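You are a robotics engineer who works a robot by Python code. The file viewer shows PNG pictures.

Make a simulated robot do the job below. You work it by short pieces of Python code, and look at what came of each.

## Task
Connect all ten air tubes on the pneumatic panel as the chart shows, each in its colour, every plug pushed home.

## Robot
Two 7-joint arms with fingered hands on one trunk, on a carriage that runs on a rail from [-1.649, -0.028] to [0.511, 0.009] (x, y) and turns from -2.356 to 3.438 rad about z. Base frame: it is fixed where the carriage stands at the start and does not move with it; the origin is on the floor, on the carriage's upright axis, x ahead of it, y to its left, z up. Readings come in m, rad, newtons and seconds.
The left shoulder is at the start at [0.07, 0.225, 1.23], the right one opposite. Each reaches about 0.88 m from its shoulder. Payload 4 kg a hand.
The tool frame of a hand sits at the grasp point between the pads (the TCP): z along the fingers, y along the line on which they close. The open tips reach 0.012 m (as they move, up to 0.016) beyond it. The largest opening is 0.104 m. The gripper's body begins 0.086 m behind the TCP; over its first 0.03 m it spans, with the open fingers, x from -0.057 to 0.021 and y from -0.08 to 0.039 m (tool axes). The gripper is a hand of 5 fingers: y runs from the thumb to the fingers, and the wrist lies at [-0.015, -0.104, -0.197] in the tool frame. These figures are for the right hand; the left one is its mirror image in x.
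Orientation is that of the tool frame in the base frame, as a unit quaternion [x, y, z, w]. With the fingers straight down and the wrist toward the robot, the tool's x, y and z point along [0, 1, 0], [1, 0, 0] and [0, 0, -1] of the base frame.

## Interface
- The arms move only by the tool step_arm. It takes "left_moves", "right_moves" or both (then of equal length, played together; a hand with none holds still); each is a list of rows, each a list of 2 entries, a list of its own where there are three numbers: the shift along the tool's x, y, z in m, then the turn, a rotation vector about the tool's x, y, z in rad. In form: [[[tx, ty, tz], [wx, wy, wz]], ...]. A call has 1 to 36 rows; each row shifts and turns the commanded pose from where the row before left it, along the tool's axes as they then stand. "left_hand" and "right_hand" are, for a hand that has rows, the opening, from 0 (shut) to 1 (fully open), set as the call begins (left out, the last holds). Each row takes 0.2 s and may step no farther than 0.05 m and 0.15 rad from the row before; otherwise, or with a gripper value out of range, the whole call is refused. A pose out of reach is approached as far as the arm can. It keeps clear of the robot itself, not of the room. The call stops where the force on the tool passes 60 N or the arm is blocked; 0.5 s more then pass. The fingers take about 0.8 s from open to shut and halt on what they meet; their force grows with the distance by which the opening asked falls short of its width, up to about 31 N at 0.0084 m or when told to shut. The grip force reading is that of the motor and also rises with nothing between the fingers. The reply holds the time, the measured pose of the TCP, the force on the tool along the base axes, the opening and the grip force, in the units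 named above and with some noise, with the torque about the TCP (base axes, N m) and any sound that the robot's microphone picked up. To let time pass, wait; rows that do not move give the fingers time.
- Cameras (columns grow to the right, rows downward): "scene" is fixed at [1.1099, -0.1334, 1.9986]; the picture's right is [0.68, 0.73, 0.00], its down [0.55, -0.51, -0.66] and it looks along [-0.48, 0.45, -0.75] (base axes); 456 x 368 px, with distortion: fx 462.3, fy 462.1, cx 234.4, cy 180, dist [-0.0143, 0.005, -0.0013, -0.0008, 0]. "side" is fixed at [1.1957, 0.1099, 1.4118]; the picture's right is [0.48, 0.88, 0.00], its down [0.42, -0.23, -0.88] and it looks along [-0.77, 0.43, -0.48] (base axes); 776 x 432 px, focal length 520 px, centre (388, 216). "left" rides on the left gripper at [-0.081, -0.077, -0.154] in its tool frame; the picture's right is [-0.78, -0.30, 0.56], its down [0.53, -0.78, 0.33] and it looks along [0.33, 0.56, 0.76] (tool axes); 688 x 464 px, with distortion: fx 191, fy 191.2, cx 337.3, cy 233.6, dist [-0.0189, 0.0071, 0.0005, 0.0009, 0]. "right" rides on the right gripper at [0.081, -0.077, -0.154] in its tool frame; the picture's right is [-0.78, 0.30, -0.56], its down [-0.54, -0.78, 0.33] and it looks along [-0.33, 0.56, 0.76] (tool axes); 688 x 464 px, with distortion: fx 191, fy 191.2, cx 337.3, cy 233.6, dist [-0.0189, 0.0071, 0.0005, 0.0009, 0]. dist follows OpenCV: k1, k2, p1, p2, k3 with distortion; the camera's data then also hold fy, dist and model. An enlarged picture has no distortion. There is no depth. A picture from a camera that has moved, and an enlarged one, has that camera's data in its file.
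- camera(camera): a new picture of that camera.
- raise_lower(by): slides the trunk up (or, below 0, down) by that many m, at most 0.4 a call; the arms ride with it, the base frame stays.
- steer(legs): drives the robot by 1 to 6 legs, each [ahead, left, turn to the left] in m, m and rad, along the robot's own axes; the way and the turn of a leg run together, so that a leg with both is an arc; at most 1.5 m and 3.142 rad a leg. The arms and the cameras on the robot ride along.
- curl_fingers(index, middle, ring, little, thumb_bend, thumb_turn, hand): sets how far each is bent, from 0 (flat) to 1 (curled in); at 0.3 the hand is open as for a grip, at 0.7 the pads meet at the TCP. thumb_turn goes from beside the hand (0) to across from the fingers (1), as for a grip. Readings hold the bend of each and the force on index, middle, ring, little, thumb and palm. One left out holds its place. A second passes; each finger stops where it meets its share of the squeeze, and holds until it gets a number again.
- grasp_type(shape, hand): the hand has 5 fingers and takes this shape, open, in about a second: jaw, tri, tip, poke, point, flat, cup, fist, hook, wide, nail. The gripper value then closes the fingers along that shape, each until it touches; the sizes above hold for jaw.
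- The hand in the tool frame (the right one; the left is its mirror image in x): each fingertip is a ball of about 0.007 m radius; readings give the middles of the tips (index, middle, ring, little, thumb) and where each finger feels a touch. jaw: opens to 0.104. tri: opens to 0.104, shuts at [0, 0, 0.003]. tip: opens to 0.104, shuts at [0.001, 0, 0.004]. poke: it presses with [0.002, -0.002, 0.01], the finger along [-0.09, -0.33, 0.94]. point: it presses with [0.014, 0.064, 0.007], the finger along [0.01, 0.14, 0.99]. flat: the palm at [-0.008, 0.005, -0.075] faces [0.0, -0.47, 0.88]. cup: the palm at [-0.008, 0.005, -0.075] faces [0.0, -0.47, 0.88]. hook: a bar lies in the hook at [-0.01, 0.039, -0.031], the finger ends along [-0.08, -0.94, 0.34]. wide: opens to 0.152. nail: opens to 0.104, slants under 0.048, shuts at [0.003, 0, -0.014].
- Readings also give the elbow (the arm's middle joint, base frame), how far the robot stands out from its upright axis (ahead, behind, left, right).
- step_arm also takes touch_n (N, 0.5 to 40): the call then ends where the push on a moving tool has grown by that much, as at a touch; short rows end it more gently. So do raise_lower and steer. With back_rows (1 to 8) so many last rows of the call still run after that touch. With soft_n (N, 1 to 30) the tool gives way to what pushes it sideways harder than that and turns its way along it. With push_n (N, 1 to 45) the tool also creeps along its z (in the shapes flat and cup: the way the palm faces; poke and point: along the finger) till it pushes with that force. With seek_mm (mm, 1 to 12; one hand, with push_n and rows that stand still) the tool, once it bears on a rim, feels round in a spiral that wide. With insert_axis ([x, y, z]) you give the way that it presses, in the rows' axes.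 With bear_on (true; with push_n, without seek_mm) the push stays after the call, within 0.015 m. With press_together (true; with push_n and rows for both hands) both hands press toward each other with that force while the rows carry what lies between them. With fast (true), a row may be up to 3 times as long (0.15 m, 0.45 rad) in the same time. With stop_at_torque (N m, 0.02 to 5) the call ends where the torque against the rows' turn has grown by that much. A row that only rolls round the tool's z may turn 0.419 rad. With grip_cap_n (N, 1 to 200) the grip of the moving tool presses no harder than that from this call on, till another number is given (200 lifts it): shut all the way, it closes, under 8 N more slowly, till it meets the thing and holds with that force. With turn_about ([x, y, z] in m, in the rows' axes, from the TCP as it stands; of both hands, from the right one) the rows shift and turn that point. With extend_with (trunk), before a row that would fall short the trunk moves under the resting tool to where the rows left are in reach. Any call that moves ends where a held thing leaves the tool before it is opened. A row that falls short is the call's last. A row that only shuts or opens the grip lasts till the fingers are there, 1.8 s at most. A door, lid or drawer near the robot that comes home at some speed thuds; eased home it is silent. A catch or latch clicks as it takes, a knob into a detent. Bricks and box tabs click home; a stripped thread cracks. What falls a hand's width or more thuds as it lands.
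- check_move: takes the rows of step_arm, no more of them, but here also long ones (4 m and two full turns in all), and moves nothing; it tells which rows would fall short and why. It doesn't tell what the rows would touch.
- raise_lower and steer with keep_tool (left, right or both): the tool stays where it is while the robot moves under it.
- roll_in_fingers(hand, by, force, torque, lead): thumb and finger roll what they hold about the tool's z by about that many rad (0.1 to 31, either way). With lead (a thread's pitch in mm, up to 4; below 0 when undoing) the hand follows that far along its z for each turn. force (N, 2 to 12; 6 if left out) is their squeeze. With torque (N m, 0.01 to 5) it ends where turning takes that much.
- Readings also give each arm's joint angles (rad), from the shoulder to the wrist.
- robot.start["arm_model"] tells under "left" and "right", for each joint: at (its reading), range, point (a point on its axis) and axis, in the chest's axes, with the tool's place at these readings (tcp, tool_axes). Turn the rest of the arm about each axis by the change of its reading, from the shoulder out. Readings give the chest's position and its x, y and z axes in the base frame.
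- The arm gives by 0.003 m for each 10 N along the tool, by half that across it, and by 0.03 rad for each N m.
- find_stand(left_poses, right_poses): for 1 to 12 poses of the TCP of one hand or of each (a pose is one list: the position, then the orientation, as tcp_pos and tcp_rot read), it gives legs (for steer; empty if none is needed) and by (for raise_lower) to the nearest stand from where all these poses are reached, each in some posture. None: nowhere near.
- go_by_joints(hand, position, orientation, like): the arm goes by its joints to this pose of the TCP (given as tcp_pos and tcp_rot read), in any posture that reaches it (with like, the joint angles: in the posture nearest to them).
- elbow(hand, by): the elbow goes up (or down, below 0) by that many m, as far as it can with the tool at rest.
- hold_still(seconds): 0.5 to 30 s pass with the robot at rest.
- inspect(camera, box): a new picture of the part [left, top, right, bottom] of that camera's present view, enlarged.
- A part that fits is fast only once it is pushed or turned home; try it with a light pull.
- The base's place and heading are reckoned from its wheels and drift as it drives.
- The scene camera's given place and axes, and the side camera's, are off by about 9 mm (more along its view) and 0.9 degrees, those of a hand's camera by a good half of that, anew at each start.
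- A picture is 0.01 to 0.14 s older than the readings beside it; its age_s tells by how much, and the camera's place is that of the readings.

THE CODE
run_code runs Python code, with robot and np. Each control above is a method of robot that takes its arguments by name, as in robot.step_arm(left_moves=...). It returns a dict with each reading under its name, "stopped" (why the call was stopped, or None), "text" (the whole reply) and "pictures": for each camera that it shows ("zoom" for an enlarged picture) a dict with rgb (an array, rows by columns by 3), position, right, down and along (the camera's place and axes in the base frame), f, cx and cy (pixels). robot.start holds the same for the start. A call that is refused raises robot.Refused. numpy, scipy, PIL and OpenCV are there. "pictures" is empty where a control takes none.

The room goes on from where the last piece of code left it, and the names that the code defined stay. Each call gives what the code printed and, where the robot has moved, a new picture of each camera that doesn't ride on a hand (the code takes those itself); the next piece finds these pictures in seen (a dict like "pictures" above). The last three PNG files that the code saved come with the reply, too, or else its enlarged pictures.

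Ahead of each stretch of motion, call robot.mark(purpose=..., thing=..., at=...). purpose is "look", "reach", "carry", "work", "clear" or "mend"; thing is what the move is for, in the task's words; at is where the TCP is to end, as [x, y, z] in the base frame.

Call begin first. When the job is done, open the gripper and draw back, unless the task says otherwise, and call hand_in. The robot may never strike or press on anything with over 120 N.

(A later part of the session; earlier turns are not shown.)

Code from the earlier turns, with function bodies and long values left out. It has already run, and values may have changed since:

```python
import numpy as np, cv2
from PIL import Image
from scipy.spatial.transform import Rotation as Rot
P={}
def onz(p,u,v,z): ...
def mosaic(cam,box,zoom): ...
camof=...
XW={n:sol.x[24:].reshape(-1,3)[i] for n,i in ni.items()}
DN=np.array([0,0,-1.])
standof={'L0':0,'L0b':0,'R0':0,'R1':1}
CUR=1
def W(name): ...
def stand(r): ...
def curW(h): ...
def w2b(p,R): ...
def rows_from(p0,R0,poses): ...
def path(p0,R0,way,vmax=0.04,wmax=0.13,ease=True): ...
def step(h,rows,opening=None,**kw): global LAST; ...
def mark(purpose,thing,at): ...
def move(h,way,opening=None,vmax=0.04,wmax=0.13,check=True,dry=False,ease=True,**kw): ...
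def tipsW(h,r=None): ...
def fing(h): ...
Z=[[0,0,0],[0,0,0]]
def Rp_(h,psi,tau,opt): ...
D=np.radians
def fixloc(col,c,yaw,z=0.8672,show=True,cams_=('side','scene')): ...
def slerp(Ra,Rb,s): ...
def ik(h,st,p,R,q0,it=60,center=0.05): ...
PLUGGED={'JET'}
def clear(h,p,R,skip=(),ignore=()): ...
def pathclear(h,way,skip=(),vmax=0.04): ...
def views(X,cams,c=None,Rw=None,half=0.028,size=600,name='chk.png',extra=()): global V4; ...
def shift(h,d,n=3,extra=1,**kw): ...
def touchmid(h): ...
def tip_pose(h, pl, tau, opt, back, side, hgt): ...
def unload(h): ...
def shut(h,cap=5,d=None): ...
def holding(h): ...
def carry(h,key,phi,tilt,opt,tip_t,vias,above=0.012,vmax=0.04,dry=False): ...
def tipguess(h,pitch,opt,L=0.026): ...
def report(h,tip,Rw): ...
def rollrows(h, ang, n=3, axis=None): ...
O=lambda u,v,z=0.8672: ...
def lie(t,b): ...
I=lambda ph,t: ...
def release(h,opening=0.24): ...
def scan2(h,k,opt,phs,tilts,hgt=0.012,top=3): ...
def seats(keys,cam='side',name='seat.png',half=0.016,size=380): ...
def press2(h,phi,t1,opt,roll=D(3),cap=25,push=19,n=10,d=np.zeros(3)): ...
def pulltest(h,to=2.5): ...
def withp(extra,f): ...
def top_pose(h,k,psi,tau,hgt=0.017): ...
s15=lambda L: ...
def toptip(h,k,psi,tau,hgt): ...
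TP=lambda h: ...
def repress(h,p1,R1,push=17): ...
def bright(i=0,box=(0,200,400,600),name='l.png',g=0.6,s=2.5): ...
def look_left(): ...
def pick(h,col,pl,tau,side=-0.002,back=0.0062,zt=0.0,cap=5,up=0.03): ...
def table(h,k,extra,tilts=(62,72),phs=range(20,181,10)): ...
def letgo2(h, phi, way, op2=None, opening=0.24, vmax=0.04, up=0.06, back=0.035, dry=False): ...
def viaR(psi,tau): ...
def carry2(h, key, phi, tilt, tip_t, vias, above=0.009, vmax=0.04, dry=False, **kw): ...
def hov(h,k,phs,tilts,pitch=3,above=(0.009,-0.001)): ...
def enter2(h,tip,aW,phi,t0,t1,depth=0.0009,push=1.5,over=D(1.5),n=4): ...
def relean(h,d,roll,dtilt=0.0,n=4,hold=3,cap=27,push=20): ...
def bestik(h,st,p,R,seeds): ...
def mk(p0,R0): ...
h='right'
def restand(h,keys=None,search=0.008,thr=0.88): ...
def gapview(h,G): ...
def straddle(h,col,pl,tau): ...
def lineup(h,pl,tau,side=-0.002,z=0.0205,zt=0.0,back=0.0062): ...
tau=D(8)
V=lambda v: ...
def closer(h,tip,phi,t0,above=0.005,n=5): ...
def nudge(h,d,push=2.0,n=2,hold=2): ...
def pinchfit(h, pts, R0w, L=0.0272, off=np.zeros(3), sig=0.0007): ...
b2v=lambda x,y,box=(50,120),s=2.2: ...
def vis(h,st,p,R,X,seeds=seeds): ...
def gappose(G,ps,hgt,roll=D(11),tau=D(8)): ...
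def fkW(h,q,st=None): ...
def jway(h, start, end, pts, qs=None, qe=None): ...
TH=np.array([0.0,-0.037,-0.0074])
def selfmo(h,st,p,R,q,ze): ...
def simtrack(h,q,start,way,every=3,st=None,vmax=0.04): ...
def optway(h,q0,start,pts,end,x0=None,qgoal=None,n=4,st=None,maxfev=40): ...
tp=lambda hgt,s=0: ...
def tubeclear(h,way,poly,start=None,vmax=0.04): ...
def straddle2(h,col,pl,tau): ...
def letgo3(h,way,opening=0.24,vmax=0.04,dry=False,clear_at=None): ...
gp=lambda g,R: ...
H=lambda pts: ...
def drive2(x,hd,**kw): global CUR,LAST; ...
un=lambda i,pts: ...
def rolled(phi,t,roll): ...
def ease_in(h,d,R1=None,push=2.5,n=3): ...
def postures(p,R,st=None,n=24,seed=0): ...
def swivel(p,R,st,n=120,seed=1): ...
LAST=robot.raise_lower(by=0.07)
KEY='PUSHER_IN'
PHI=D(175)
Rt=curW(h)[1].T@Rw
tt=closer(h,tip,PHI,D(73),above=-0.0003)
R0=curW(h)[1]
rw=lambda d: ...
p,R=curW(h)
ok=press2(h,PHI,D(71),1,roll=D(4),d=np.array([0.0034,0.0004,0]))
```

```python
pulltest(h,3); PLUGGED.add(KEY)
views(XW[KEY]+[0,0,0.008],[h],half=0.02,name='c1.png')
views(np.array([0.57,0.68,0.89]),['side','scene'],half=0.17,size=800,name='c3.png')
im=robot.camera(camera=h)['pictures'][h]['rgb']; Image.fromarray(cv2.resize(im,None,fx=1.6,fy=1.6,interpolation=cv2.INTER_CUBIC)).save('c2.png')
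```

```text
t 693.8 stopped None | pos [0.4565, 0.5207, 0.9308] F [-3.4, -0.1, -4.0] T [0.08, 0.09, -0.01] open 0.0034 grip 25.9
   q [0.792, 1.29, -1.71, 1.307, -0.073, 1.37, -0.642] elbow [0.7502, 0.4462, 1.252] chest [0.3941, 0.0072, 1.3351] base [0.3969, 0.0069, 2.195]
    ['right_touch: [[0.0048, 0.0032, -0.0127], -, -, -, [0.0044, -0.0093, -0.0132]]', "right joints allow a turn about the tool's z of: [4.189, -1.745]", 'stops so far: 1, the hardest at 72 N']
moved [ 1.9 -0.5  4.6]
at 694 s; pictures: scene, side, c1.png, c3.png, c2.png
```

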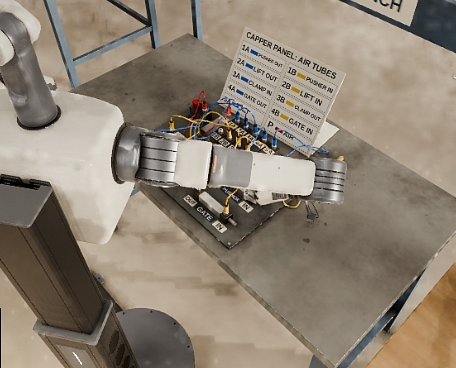

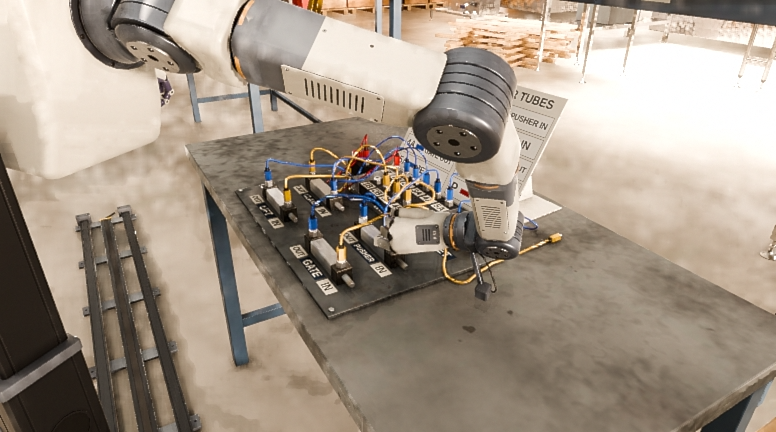

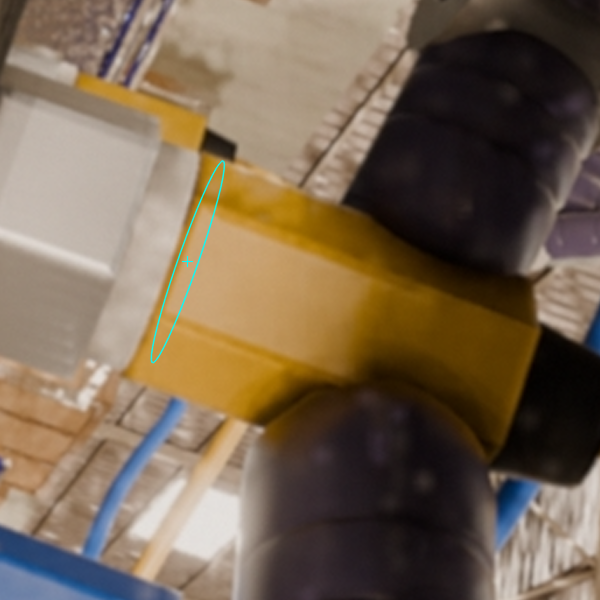

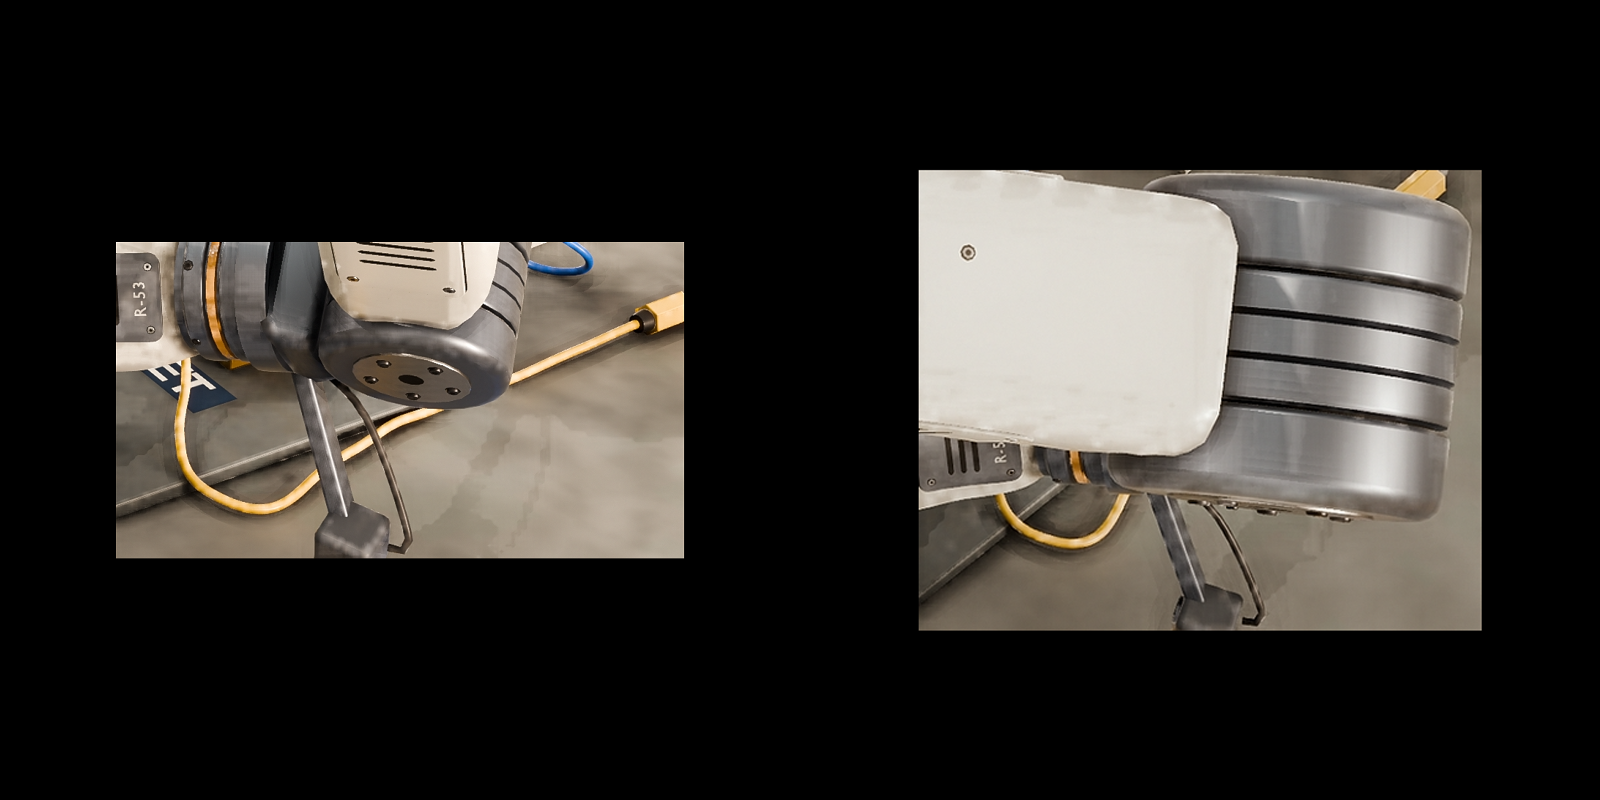

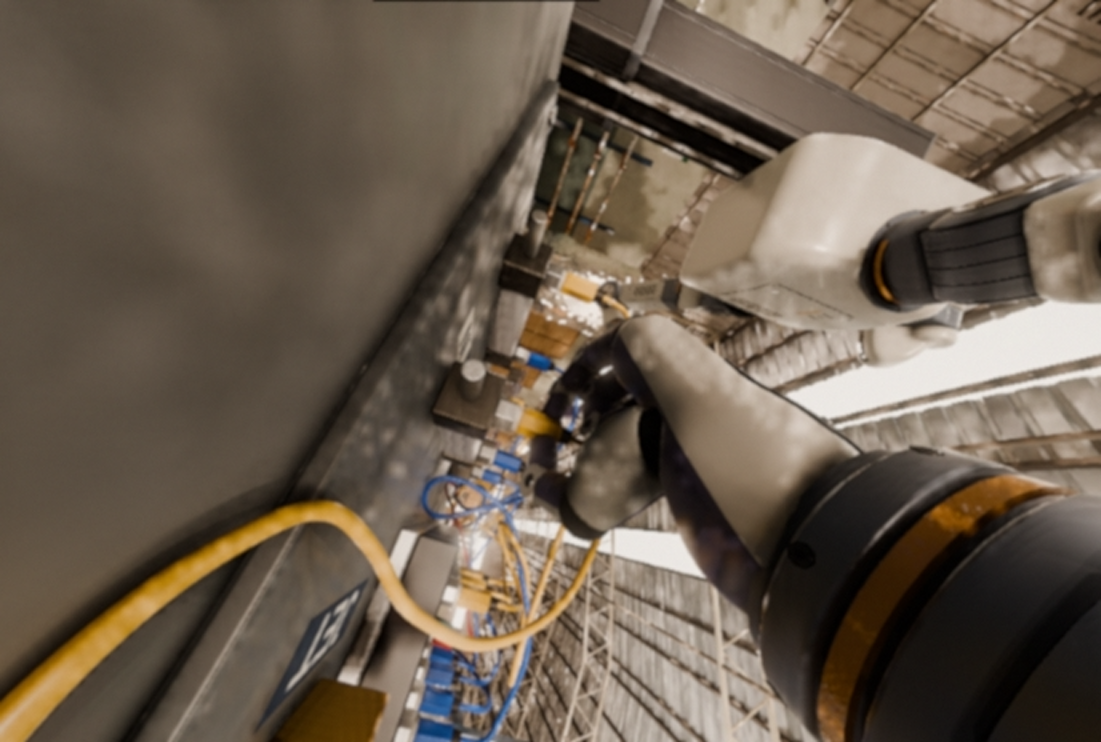

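```python
P['M']=mosaic('side',(520,215,590,260),6); camof['M']='side'; standof['M']=CUR
q=W('M'); Image.fromarray(cv2.resize(q['rgb'],None,fx=2,fy=2,interpolation=cv2.INTER_CUBIC)).save('c1.png')
c0=onz(q,(555-520)*6,(238-215)*6,0.8672); print(c0)
y2=fixloc('yellow',c0,D(88),cams_=('side',))
```

```text
[0.541  0.8653 0.8672]
plug [ 0.5435  0.8627  0.8672  1.636   0.0004 -0.0028] yaw 93.7 err 0.00054
at 694 s; pictures: c1.png, chk.png
```

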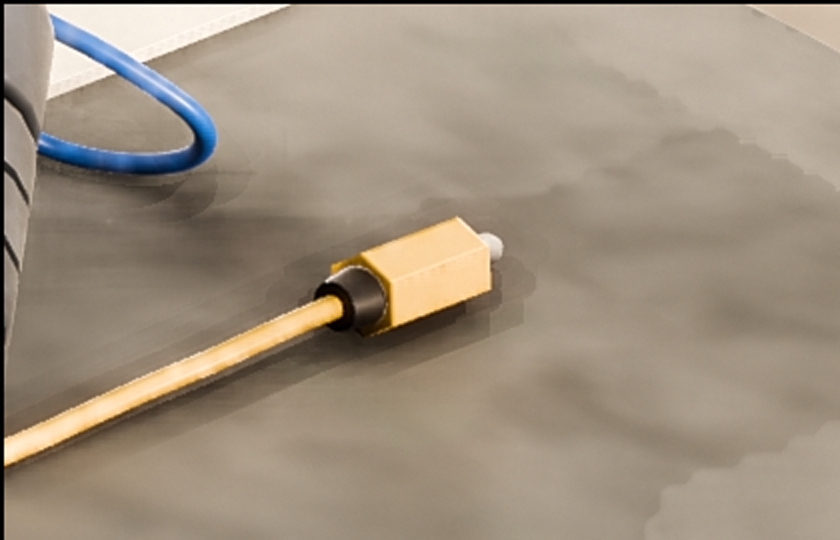

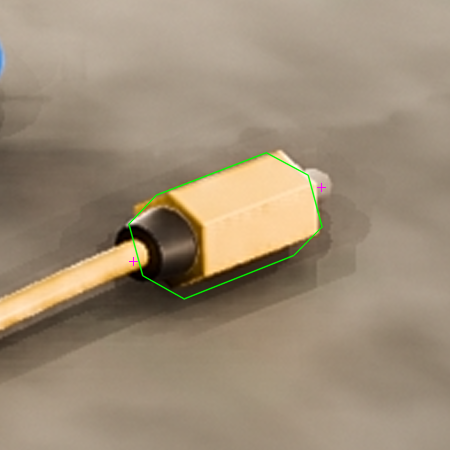

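```python
st=stand(LAST)
y2=np.r_[0.542,0.864,0.868,D(96),0,0]
print('pick as it lies',clear(h,*tip_pose(h,y2,tau,1,0.006,0,0.007),ignore=('table',)))
def thumbpose(G,ps,roll=D(10),tau=D(8)):
    R=Rp_(h,ps,tau,1); a=np.array([np.cos(ps),np.sin(ps),0]); R=max([Rot.from_rotvec(a*s*roll).as_matrix()@R for s in (1,-1)],key=lambda Q:Q[2,1]); return np.array(G)-R@TH,R
for psd in (115,130,145):
    for G in ([0.54,0.765,0.868],[0.70,0.68,0.868]):
        p,R=thumbpose(G,D(psd)); print(psd,G,p.round(3),clear(h,p,R,ignore=('table',)),'cam',(p+R@[0.085,-0.083,-0.163]).round(3),'wrist',(p+R@[-0.015,-0.104,-0.197]).round(3))
print('sweep start'); swivel(*thumbpose([0.54,0.765,0.868],D(130)),st,n=80)
print('pick'); swivel(*tip_pose(h,np.r_[0.625,0.775,0.8672,D(125)],tau,1,0.006,0,0.007),st,n=80)
# the tube on the table, from the side camera
P['M']=mosaic('side',(430,225,570,295),5); camof['M']='side'; standof['M']=CUR; q=W('M')
im=q['rgb'].astype(int); m=(im[...,0]>200)&(im[...,1]>140)&(im[...,0]-im[...,2]>70)
for u in range(60,620,40):
    vs=np.nonzero(m[:,u])[0]
    if len(vs): print(u,vs.max(),onz(q,u,vs.max()-4,0.862).round(3))
Image.fromarray(cv2.resize(q['rgb'],None,fx=1.6,fy=1.6,interpolation=cv2.INTER_CUBIC)).save('c1.png')
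```

```text
pick as it lies (-0.0051, 'cam', 'chart')
115 [0.54, 0.765, 0.868] [0.574 0.782 0.867] (0.0123, 't_ip', 'panel') cam [0.446 0.79  1.023] wrist [0.468 0.686 1.039]
115 [0.7, 0.68, 0.868] [0.734 0.697 0.867] (0.1272, 't_ip', 'panel') cam [0.606 0.705 1.023] wrist [0.628 0.601 1.039]
130 [0.54, 0.765, 0.868] [0.568 0.79  0.867] (0.0113, 't_ip', 'panel') cam [0.443 0.765 1.023] wrist [0.491 0.67  1.039]
130 [0.7, 0.68, 0.868] [0.728 0.705 0.867] (0.1284, 't_ip', 'panel') cam [0.603 0.68  1.023] wrist [0.651 0.585 1.039]
145 [0.54, 0.765, 0.868] [0.561 0.796 0.867] (0.0105, 't_ip', 'panel') cam [0.446 0.74  1.023] wrist [0.517 0.661 1.039]
145 [0.7, 0.68, 0.868] [0.721 0.711 0.867] (0.1298, 't_ip', 'panel') cam [0.606 0.655 1.023] wrist [0.677 0.576 1.039]
sweep start
   + [ 0.4   0.16  0.58  1.24  2.44  1.06 -2.07] 0.43 [0.5  0.35 1.03]
   + [ 0.28  0.46  0.13  1.24  2.78  1.24 -1.74] 0.08 [0.6  0.37 1.05]
   + [ 0.58 -0.03  0.96  1.24  2.19  0.86 -2.3 ] 0.37 [0.42 0.36 1.06]
   + [ 0.93  1.05 -1.55  1.24 -2.64  1.18 -0.9 ] 0.23 [0.68 0.48 1.22]
   + [ 1.34 -0.02  2.23  1.24  1.08  0.05 -2.41] 0.34 [0.35 0.47 1.24]
   + [ 1.39  0.03  2.33  1.24 -0.83  0.04 -0.59] 0.24 [0.36 0.48 1.26]
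   + [ 1.39  0.95 -2.32  1.24 -2.37  1.02 -0.66] 0.24 [0.63 0.52 1.28]
   - [ 0.29  0.42  0.2   1.24 -0.42 -1.22  1.35] 0.78 [0.59 0.36 1.04]
   - [ 0.55 -0.01  0.9   1.24 -0.91 -0.9   0.88] 0.39 [0.44 0.35 1.05]
   - [ 0.27  0.61 -0.09  1.24 -0.2  -1.29  1.56] 0.72 [0.64 0.39 1.07]
   - [ 0.67 -0.09  1.13  1.24 -1.05 -0.76  0.76] 0.31 [0.4  0.37 1.07]
   - [ 0.29  0.69 -0.21  1.24 -0.11 -1.3   1.65] 0.71 [0.65 0.4  1.09]
   - [ 0.85 -0.14  1.42  1.24 -1.21 -0.59  0.63] 0.26 [0.36 0.39 1.11]
   - [ 0.36  0.83 -0.47  1.24  0.06 -1.3   1.81] 0.7 [0.67 0.42 1.12]
   - [ 1.04 -0.14  1.73  1.24 -1.38 -0.39  0.51] 0.26 [0.34 0.42 1.16]
   - [ 0.57  0.98 -0.94  1.24  0.28 -1.27  2.03] 0.74 [0.69 0.45 1.17]
   - [ 0.84  1.04 -1.4   1.24  0.45 -1.21  2.19] 0.8 [0.68 0.48 1.21]
   - [ 1.38  0.02  2.3   1.24  2.79 -0.03  2.09] 0.07 [0.36 0.48 1.26]
   - [ 1.42  0.06  2.39  1.24  1.88 -0.08  2.92] 0.08 [0.37 0.49 1.27]
   - [ 1.43  0.93 -2.4   1.24  0.8  -0.99  2.52] 0.16 [0.63 0.52 1.29]
pick
   + [ 0.47  0.15  0.88  1.23  2.52  1.08 -2.31] 0.34 [0.49 0.36 1.04]
   + [ 0.27  0.98 -0.47  1.23 -2.77  1.2  -1.31] 0.09 [0.72 0.41 1.15]
   + [ 1.16  0.04  1.96  1.23  1.88  0.45 -2.94] 0.06 [0.38 0.46 1.19]
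   + [ 0.9   1.18 -1.56  1.23 -2.42  1.01 -0.96] 0.44 [0.71 0.47 1.24]
   + [ 1.3   1.12 -2.18  1.23 -2.27  0.88 -0.81] 0.39 [0.69 0.49 1.28]
   - [ 0.43  0.18  0.81  1.23 -0.57 -1.11  0.89] 0.59 [0.51 0.36 1.04]
   - [ 0.19  0.59  0.19  1.23 -0.07 -1.27  1.39] 0.74 [0.65 0.37 1.06]
   - [ 0.65  0.04  1.18  1.23 -0.83 -0.93  0.63] 0.44 [0.44 0.39 1.07]
   - [ 0.18  0.79 -0.1   1.23  0.15 -1.26  1.61] 0.75 [0.69 0.39 1.1 ]
   - [ 0.82 -0.01  1.43  1.23 -0.97 -0.79  0.49] 0.39 [0.4  0.41 1.1 ]
   - [ 0.18  0.82 -0.15  1.23  0.18 -1.25  1.64] 0.75 [0.7  0.39 1.11]
   - [ 0.85 -0.01  1.49  1.23 -1.01 -0.75  0.45] 0.39 [0.4  0.41 1.11]
   - [ 0.2   0.89 -0.27  1.23  0.26 -1.24  1.72] 0.77 [0.71 0.4  1.12]
   - [ 0.91 -0.01  1.57  1.23 -1.05 -0.7   0.41] 0.39 [0.39 0.42 1.13]
   - [ 0.24  0.94 -0.38  1.23  0.32 -1.22  1.78] 0.79 [0.72 0.41 1.14]
   - [ 0.55  1.13 -1.02  1.23  0.58 -1.11  2.04] 0.9 [0.73 0.45 1.2 ]
   - [ 1.34  0.14  2.25  1.23 -1.41 -0.23  0.05] 0.31 [0.4  0.49 1.25]
   - [ 1.04  1.17 -1.77  1.23  0.77 -0.97  2.23] 0.77 [0.71 0.48 1.26]
   - [ 1.48  1.04 -2.52  1.23  0.98 -0.78  2.44] 0.05 [0.66 0.51 1.3 ]
100 270 [0.551 0.594 0.862]
140 289 [0.568 0.6   0.862]
180 290 [0.576 0.612 0.862]
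220 261 [0.568 0.637 0.862]
260 230 [0.558 0.662 0.862]
300 205 [0.552 0.687 0.862]
340 186 [0.549 0.709 0.862]
460 139 [0.544 0.774 0.862]
500 121 [0.542 0.797 0.862]
540 104 [0.539 0.821 0.862]
580 86 [0.536 0.846 0.862]
at 694 s; pictures: c1.png
```

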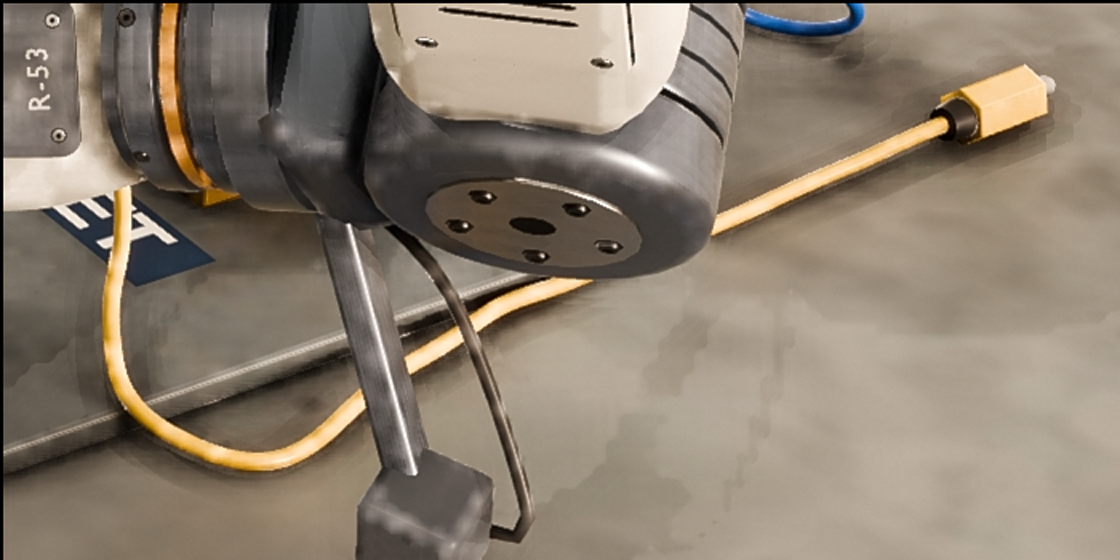

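```python
NEXT='yellow tube (sweep its loose plug clear of the chart)'
IT=np.array([-0.0005,0.0355,-0.0065])
G=np.array([0.5275,0.776,0.86]); psh=D(288)
end=gappose(G,psh,0.032,roll=D(8)); print(end[0],clear(h,*gappose(G,psh,0.007,roll=D(8)),ignore=('table',)))
p0,R0=curW(h); b=np.array([np.cos(PHI),np.sin(PHI),0])
way=[(p0-0.02*b+[0,0,0.014],slerp(R0,end[1],0.015)),(p0-0.07*b+[0,-0.005,0.065],slerp(R0,end[1],0.12)),(np.array([0.585,0.60,1.02]),slerp(R0,end[1],0.5)),(np.array([0.58,0.76,0.97]),slerp(R0,end[1],0.92)),end]
letgo3(h,way,dry=True)
```

```text
[0.5622 0.7858 0.8906] (0.03, 'i_dip', 'panel')
path clear (0.0265, 'cam', 'table', 0)
18 rows; check: right hand would fall short: row 16, 17, 18 (row 16: the arm is stretched; short by 0.034 m and 0.07 rad; no clear posture reaches the last pose from here; it does with the tool turned by [0.454, -0.244, 0.105] rad about the base axes; with extend_with the robot looks for a place from which the rows are in reach)
right fingertips at the last pose, as now bent (base frame): [[0.558, 0.782, 0.901], [0.556, 0.802, 0.946], [0.552, 0.818, 0.95], [0.549, 0.831, 0.954], [0.579, 0.789, 0.905]]
0 [0.468 0.519 0.939] (0.0265, 'cam', 'table') [ 0.75  1.34 -1.65  1.34 -0.09  1.37 -0.62] 0.0 0.64 [0.76 0.44 1.26]
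2 [0.519 0.509 0.991] (0.0931, 'i_dip', 'pGATE_IN') [ 0.69  1.58 -1.56  1.54 -0.11  1.33 -0.45] 0.0 0.68 [0.8  0.4  1.32]
4 [0.552 0.522 1.008] (0.1271, 'i_tip', 'PUSHER') [ 0.62  1.7  -1.46  1.6  -0.12  1.27 -0.21] 0.0 0.74 [0.82 0.38 1.36]
6 [0.577 0.561 1.017] (0.148, 'i_tip', 'PUSHER') [ 0.58  1.72 -1.33  1.54 -0.19  1.25  0.1 ] 0.0 0.76 [0.82 0.38 1.36]
8 [0.585 0.605 1.02 ] (0.1518, 'i_tip', 'pJET') [ 0.55  1.67 -1.16  1.45 -0.35  1.23  0.47] 0.0 0.77 [0.81 0.39 1.35]
10 [0.584 0.66  1.012] (0.1235, 'i_dip', 'pJET') [ 0.6   1.51 -0.99  1.25 -0.64  1.31  0.88] 0.0 0.7 [0.79 0.42 1.31]
12 [0.583 0.72  0.994] (0.1089, 'i_dip', 'pJET') [ 0.83  1.25 -0.97  0.91 -0.99  1.49  1.15] 0.0 0.52 [0.73 0.46 1.26]
14 [0.579 0.763 0.966] (0.1032, 'l_pip', 'chart') [ 1.11  0.92 -1.1   0.32 -1.24  1.62  1.15] 0.0 0.29 [0.63 0.51 1.25]
16 [0.565 0.783 0.904] (0.05, 'i_tip', 'table') [ 0.98  0.89 -0.95  0.43 -1.39  1.55  1.31] 0.043 0.4 [0.63 0.5  1.22]
17 [0.562 0.786 0.891] (0.0368, 'i_tip', 'table') [ 0.95  0.87 -0.87  0.43 -1.47  1.56  1.33] 0.05 0.4 [0.62 0.5  1.21]
at 694 s; pictures: scene, side
```

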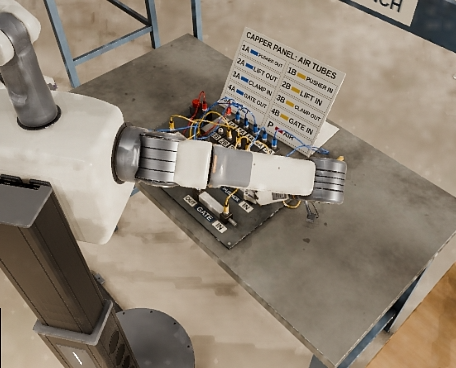

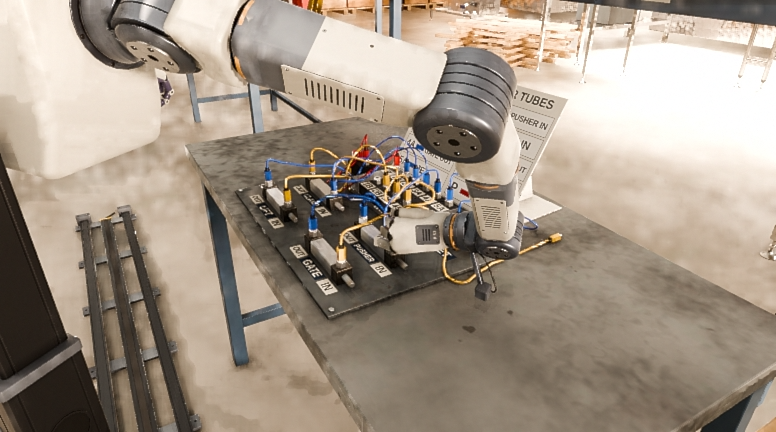

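```python
G2=np.array([0.69,0.70,0.86])
for psd in (235,250,265,280):
    for td in (8,-8,-20):
        out=[]
        for g in (G,G2):
            p,R=gappose(g,D(psd),0.007,roll=D(8),tau=D(td)); q,e,m,_=ik(h,st,*w2b(p,R),np.array([0.9,1.1,-1.3,0.8,-0.9,1.0,1.7]),it=80,center=0.03)
            out.append((q.round(2),round(e,3),round(m,2),clear(h,p,R,ignore=('table',))[0]))
        print(psd,td,*[str(o[0])+f' {o[1]} {o[2]} {o[3]}' for o in out])
```

```text
235 8 [ 0.82  1.12 -1.3   0.84 -0.95  0.8   2.17] 0.0 0.8 0.0129 [ 0.4   1.41 -1.17  0.95 -0.49  0.8   1.74] 0.0 0.91 0.1243
235 -8 [ 0.82  1.23 -1.38  1.16 -1.37  0.5   2.5 ] 0.0 0.5 0.0111 [ 0.33  1.54 -1.21  1.26 -0.49  0.37  1.65] 0.0 1.03 0.1189
235 -20 [ 0.45  1.22 -0.9   1.32 -2.04  0.52  2.88] 0.0 0.12 0.0096 [ 0.3   1.58 -1.25  1.42 -0.54  0.07  1.61] 0.0 0.98 0.1149
250 8 [ 0.88  0.98 -1.24  0.53 -0.95  1.07  1.81] 0.0 0.49 0.0192 [ 0.5   1.3  -1.14  0.72 -0.63  1.07  1.54] 0.0 0.68 0.1238
250 -8 [ 0.79  1.18 -1.27  1.   -1.1   0.66  1.95] 0.0 0.97 0.0168 [ 0.34  1.48 -1.16  1.1  -0.47  0.61  1.37] 0.0 1.07 0.1206
250 -20 [ 0.76  1.25 -1.34  1.2  -1.37  0.4   2.15] 0.0 0.85 0.0152 [ 0.3   1.55 -1.23  1.29 -0.15  0.32  0.99] 0.0 1.01 0.1181
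265 8 [ 1.01  0.74 -1.03  0.04 -1.22  1.37  1.41] 0.017 0.0 0.0252 [ 0.68  1.13 -1.17  0.38 -0.8   1.34  1.28] 0.0 0.35 0.1238
265 -8 [ 0.81  1.09 -1.21  0.79 -1.01  0.88  1.55] 0.0 0.75 0.0219 [ 0.4   1.39 -1.12  0.92 -0.56  0.86  1.16] 0.0 0.89 0.1228
265 -20 [ 0.7   1.2  -1.19  1.04 -1.04  0.59  1.54] 0.0 1.01 0.0192 [ 0.27  1.49 -1.14  1.12 -0.25  0.58  0.84] 0.0 1.08 0.122
280 8 [ 1.05  0.72 -1.06  0.03 -1.29  1.49  1.22] 0.042 0.0 0.0284 [ 0.58  1.04 -0.46  0.42 -1.5   1.56  1.16] 0.022 0.38 0.124
280 -8 [ 0.9   0.94 -1.19  0.47 -1.01  1.14  1.19] 0.0 0.43 0.0248 [ 0.52  1.28 -1.1   0.7  -0.7   1.12  0.95] 0.0 0.67 0.1254
280 -20 [ 0.73  1.11 -1.13  0.82 -0.94  0.85  1.14] 0.0 0.79 0.0222 [ 0.32  1.4  -1.07  0.92 -0.42  0.86  0.71] 0.0 0.89 0.1263
at 694 s; pictures: none, as the robot has not moved
```

```python
psh=D(265); tsw=D(-12)
end=gappose(G,psh,0.032,roll=D(8),tau=tsw)
way=[(p0-0.02*b+[0,0,0.014],slerp(R0,end[1],0.015)),(p0-0.07*b+[0,-0.005,0.065],slerp(R0,end[1],0.12)),(np.array([0.59,0.60,1.02]),slerp(R0,end[1],0.5)),(np.array([0.585,0.75,0.97]),slerp(R0,end[1],0.92)),end]
print(pathclear(h,way,skip=(KEY,))); assert move(h,way,dry=True)
dz=LAST[h+'_wrist_force'][2]/2000
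mark('clear','plug in '+KEY,way[1][0])
step(h,[[[float(v) for v in R0.T@np.array([0,0,min(dz,0)])],[0,0,0]],Z],opening=0.24)
mark('reach',NEXT,gappose(G,psh,0.007,roll=D(8),tau=tsw)[0]); rows=path(*curW(h),way,0.04)[1]
step(h,rows[:-6]); step(h,rows[-6:],opening=0.55); fing(h)
gapview(h,G,0); seats(['PUSHER_IN','JET','5A','GATE_IN'])
```

```text
(0.0262, 'cam', 'table', 0)
18 rows; check: every row is in reach
right fingertips at the last pose, as now bent (base frame): [[0.558, 0.77, 0.9], [0.561, 0.773, 0.948], [0.563, 0.787, 0.958], [0.564, 0.798, 0.966], [0.579, 0.768, 0.904]]
t 694.7 stopped None | pos [0.4586, 0.5218, 0.9291] F [0.1, 0.2, -0.6] T [0.04, 0.03, 0.0] open 0.0312 grip 0.1
   q [0.791, 1.29, -1.71, 1.302, -0.073, 1.374, -0.642] elbow [0.7485, 0.4451, 1.251] chest [0.3947, 0.0064, 1.3361] base [0.3969, 0.0069, 2.195]
    ["right joints allow a turn about the tool's z of: [4.189, -1.745]", 'stops so far: 1, the hardest at 72 N']
t 697.7 stopped None | pos [0.591, 0.6878, 1.0029] F [-0.7, -0.1, 0.0] T [0.02, 0.02, 0.01] open 0.0253 grip 0.2
   q [0.677, 1.646, -1.244, 1.44, -0.386, 0.815, 0.857] elbow [0.8106, 0.3937, 1.3454] chest [0.3946, 0.0067, 1.3361] base [0.3969, 0.0069, 2.195]
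    ["right joints allow a turn about the tool's z of: [0.873, -3.665]", 'stops so far: 1, the hardest at 72 N']
t 699.6 stopped None | pos [0.5658, 0.7737, 0.8903] F [-0.3, 0.7, 0.3] T [-0.02, -0.02, 0.0] open 0.0571 grip 0.1
   q [0.834, 1.178, -1.265, 0.946, -1.021, 0.792, 1.607] elbow [0.7158, 0.4695, 1.2428] chest [0.3949, 0.0061, 1.3375] base [0.3969, 0.0069, 2.195]
    ["right joints allow a turn about the tool's z of: [0.524, -0.698]", 'stops so far: 1, the hardest at 72 N']
   tips [0.0001, 0.0352, -0.0069] [0.0005, -0.036, -0.0079] ff [0.0, 0.1, 0.0, 0.1, 0.1, 0.0] tipsW [[0.5283, 0.7751, 0.8919], [0.5983, 0.7681, 0.903]]
at 700 s; pictures: scene, side, l.png, seat.png
```

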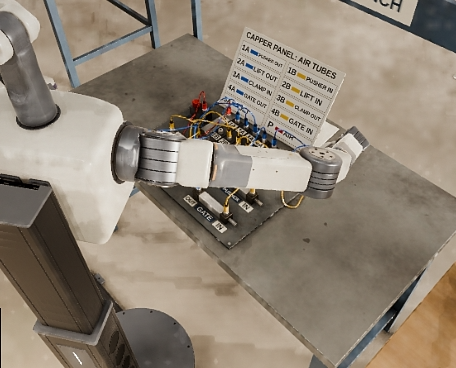

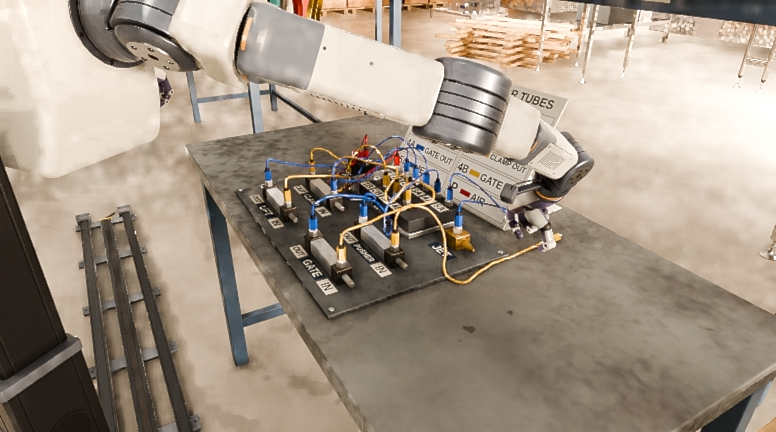

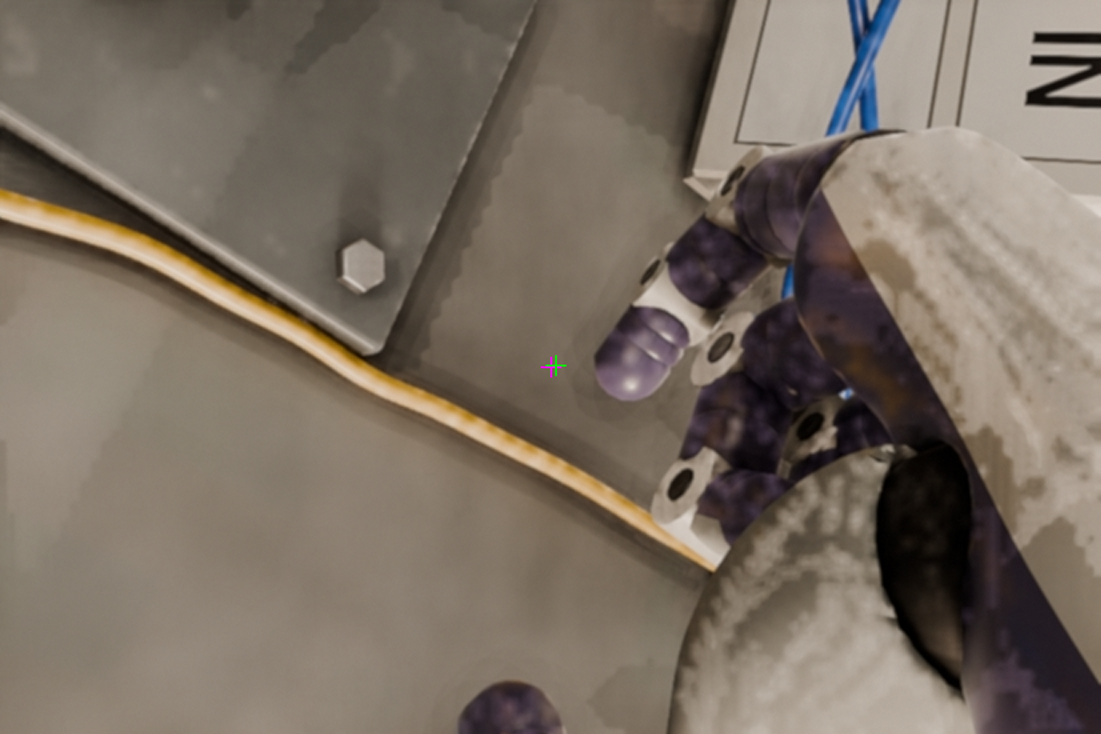

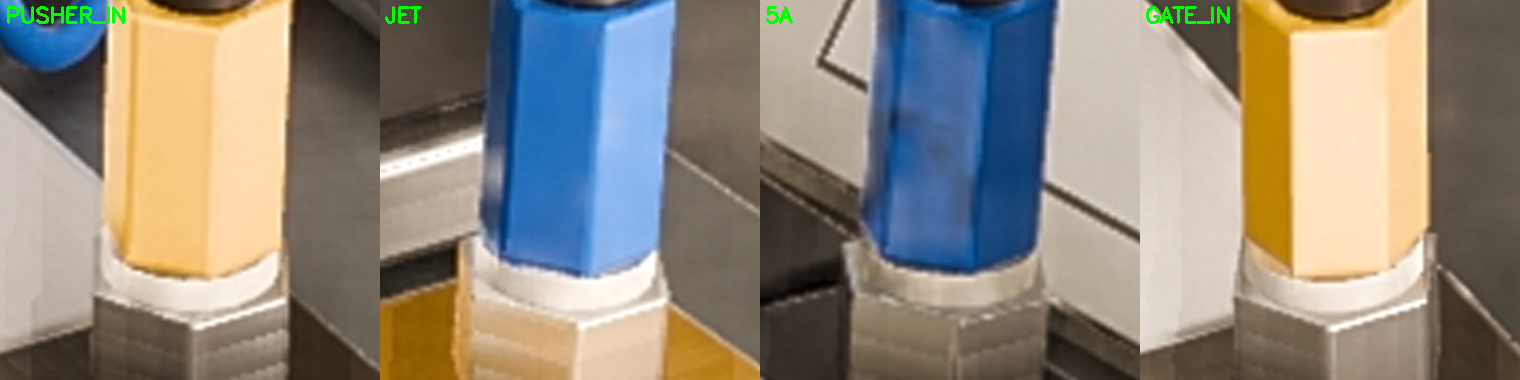

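```python
it=tipsW(h)[0]; shift(h,[0.003,0,0.8655-it[2]],n=6,extra=0,touch_n=2); fing(h)
p0,R0=curW(h); it=tipsW(h)[0]
pts=[np.array(v) for v in [(0.545,0.775),(0.565,0.772),(0.585,0.765),(0.606,0.754),(0.627,0.742),(0.648,0.729),(0.668,0.715),(0.682,0.705),(0.69,0.699)]]
poses=[(p0+np.r_[v-it[:2],0],R0) for v in pts]
mark('work',NEXT,poses[-1][0])
step(h,rows_from(p0,R0,poses),push_n=1.2,insert_axis=[float(v) for v in R0.T@DN]); fing(h)
```

```text
t 701.5 stopped stopped in row 6 (right hand): the force on the tool changed by as much as was asked; the commanded pose now lies on the row's line, as far along as the tool got | pos [0.5688, 0.7745, 0.866] F [-0.3, -0.1, 0.3] T [0.0, -0.03, 0.03] open 0.0568 grip 0.0
   q [0.798, 1.133, -1.251, 0.873, -0.986, 0.784, 1.541] elbow [0.7071, 0.4683, 1.2292] chest [0.3947, 0.006, 1.3374] base [0.3969, 0.0069, 2.195]
    ["right joints allow a turn about the tool's z of: [0.524, -0.524]", 'stops so far: 1, the hardest at 72 N', "stopped in row 6 (right hand): the force on the tool changed by as much as was asked; the commanded pose now lies on the row's line, as far along as the tool got"]
   tips [0.0001, 0.0352, -0.0069] [0.0005, -0.036, -0.0079] ff [0.1, 0.1, 0.0, 0.0, 0.1, 0.0] tipsW [[0.5313, 0.7758, 0.8676], [0.6013, 0.769, 0.8787]]
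t 703.8 stopped None | pos [0.7265, 0.6955, 0.8657] F [-0.6, 0.7, 2.3] T [-0.01, 0.07, -0.03] open 0.057 grip 0.1
   q [0.363, 1.428, -1.133, 0.998, -0.489, 0.761, 1.093] elbow [0.7869, 0.4153, 1.2786] chest [0.3945, 0.0057, 1.3375] base [0.3969, 0.0069, 2.195]
    ['right_touch: [[0.0032, 0.035, 0.0005], -, -, -, -]', "right joints allow a turn about the tool's z of: [0.524, -4.014]", 'stops so far: 1, the hardest at 72 N']
   tips [0.0001, 0.0352, -0.0069] [0.0005, -0.036, -0.0079] ff [1.6, 0.0, 0.1, 0.0, 0.0, 0.0] tipsW [[0.6892, 0.6972, 0.8673], [0.7592, 0.6904, 0.8784]]
at 704 s; pictures: scene, side
```

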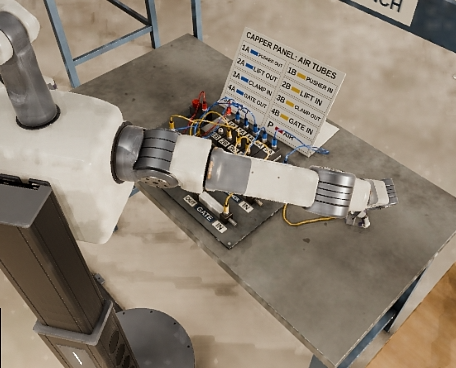

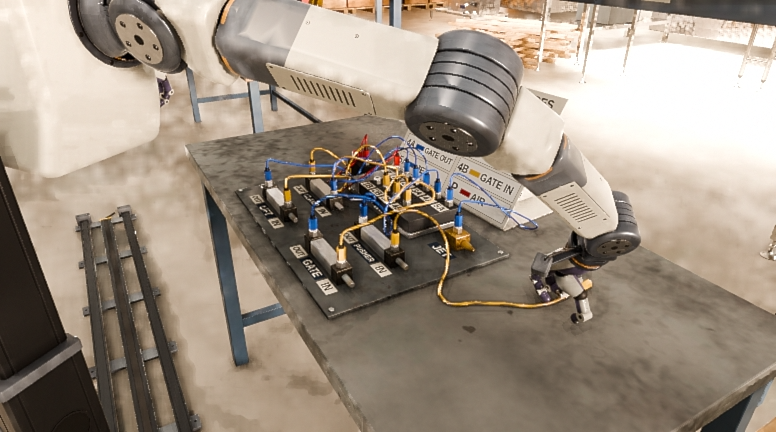

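```python
P['M']=mosaic('side',(530,255,620,320),6); camof['M']='side'; standof['M']=CUR
q=W('M'); Image.fromarray(cv2.resize(q['rgb'],None,fx=2,fy=2,interpolation=cv2.INTER_CUBIC)).save('c1.png')
c0=onz(q,(586-530)*6,(285-255)*6,0.8672); print(c0)
im=robot.camera(camera=h)['pictures'][h]['rgb']; Image.fromarray(cv2.resize(im,None,fx=1.6,fy=1.6,interpolation=cv2.INTER_CUBIC)).save('c2.png')
```

```text
[0.6914 0.7924 0.8672]
at 704 s; pictures: c1.png, c2.png
```

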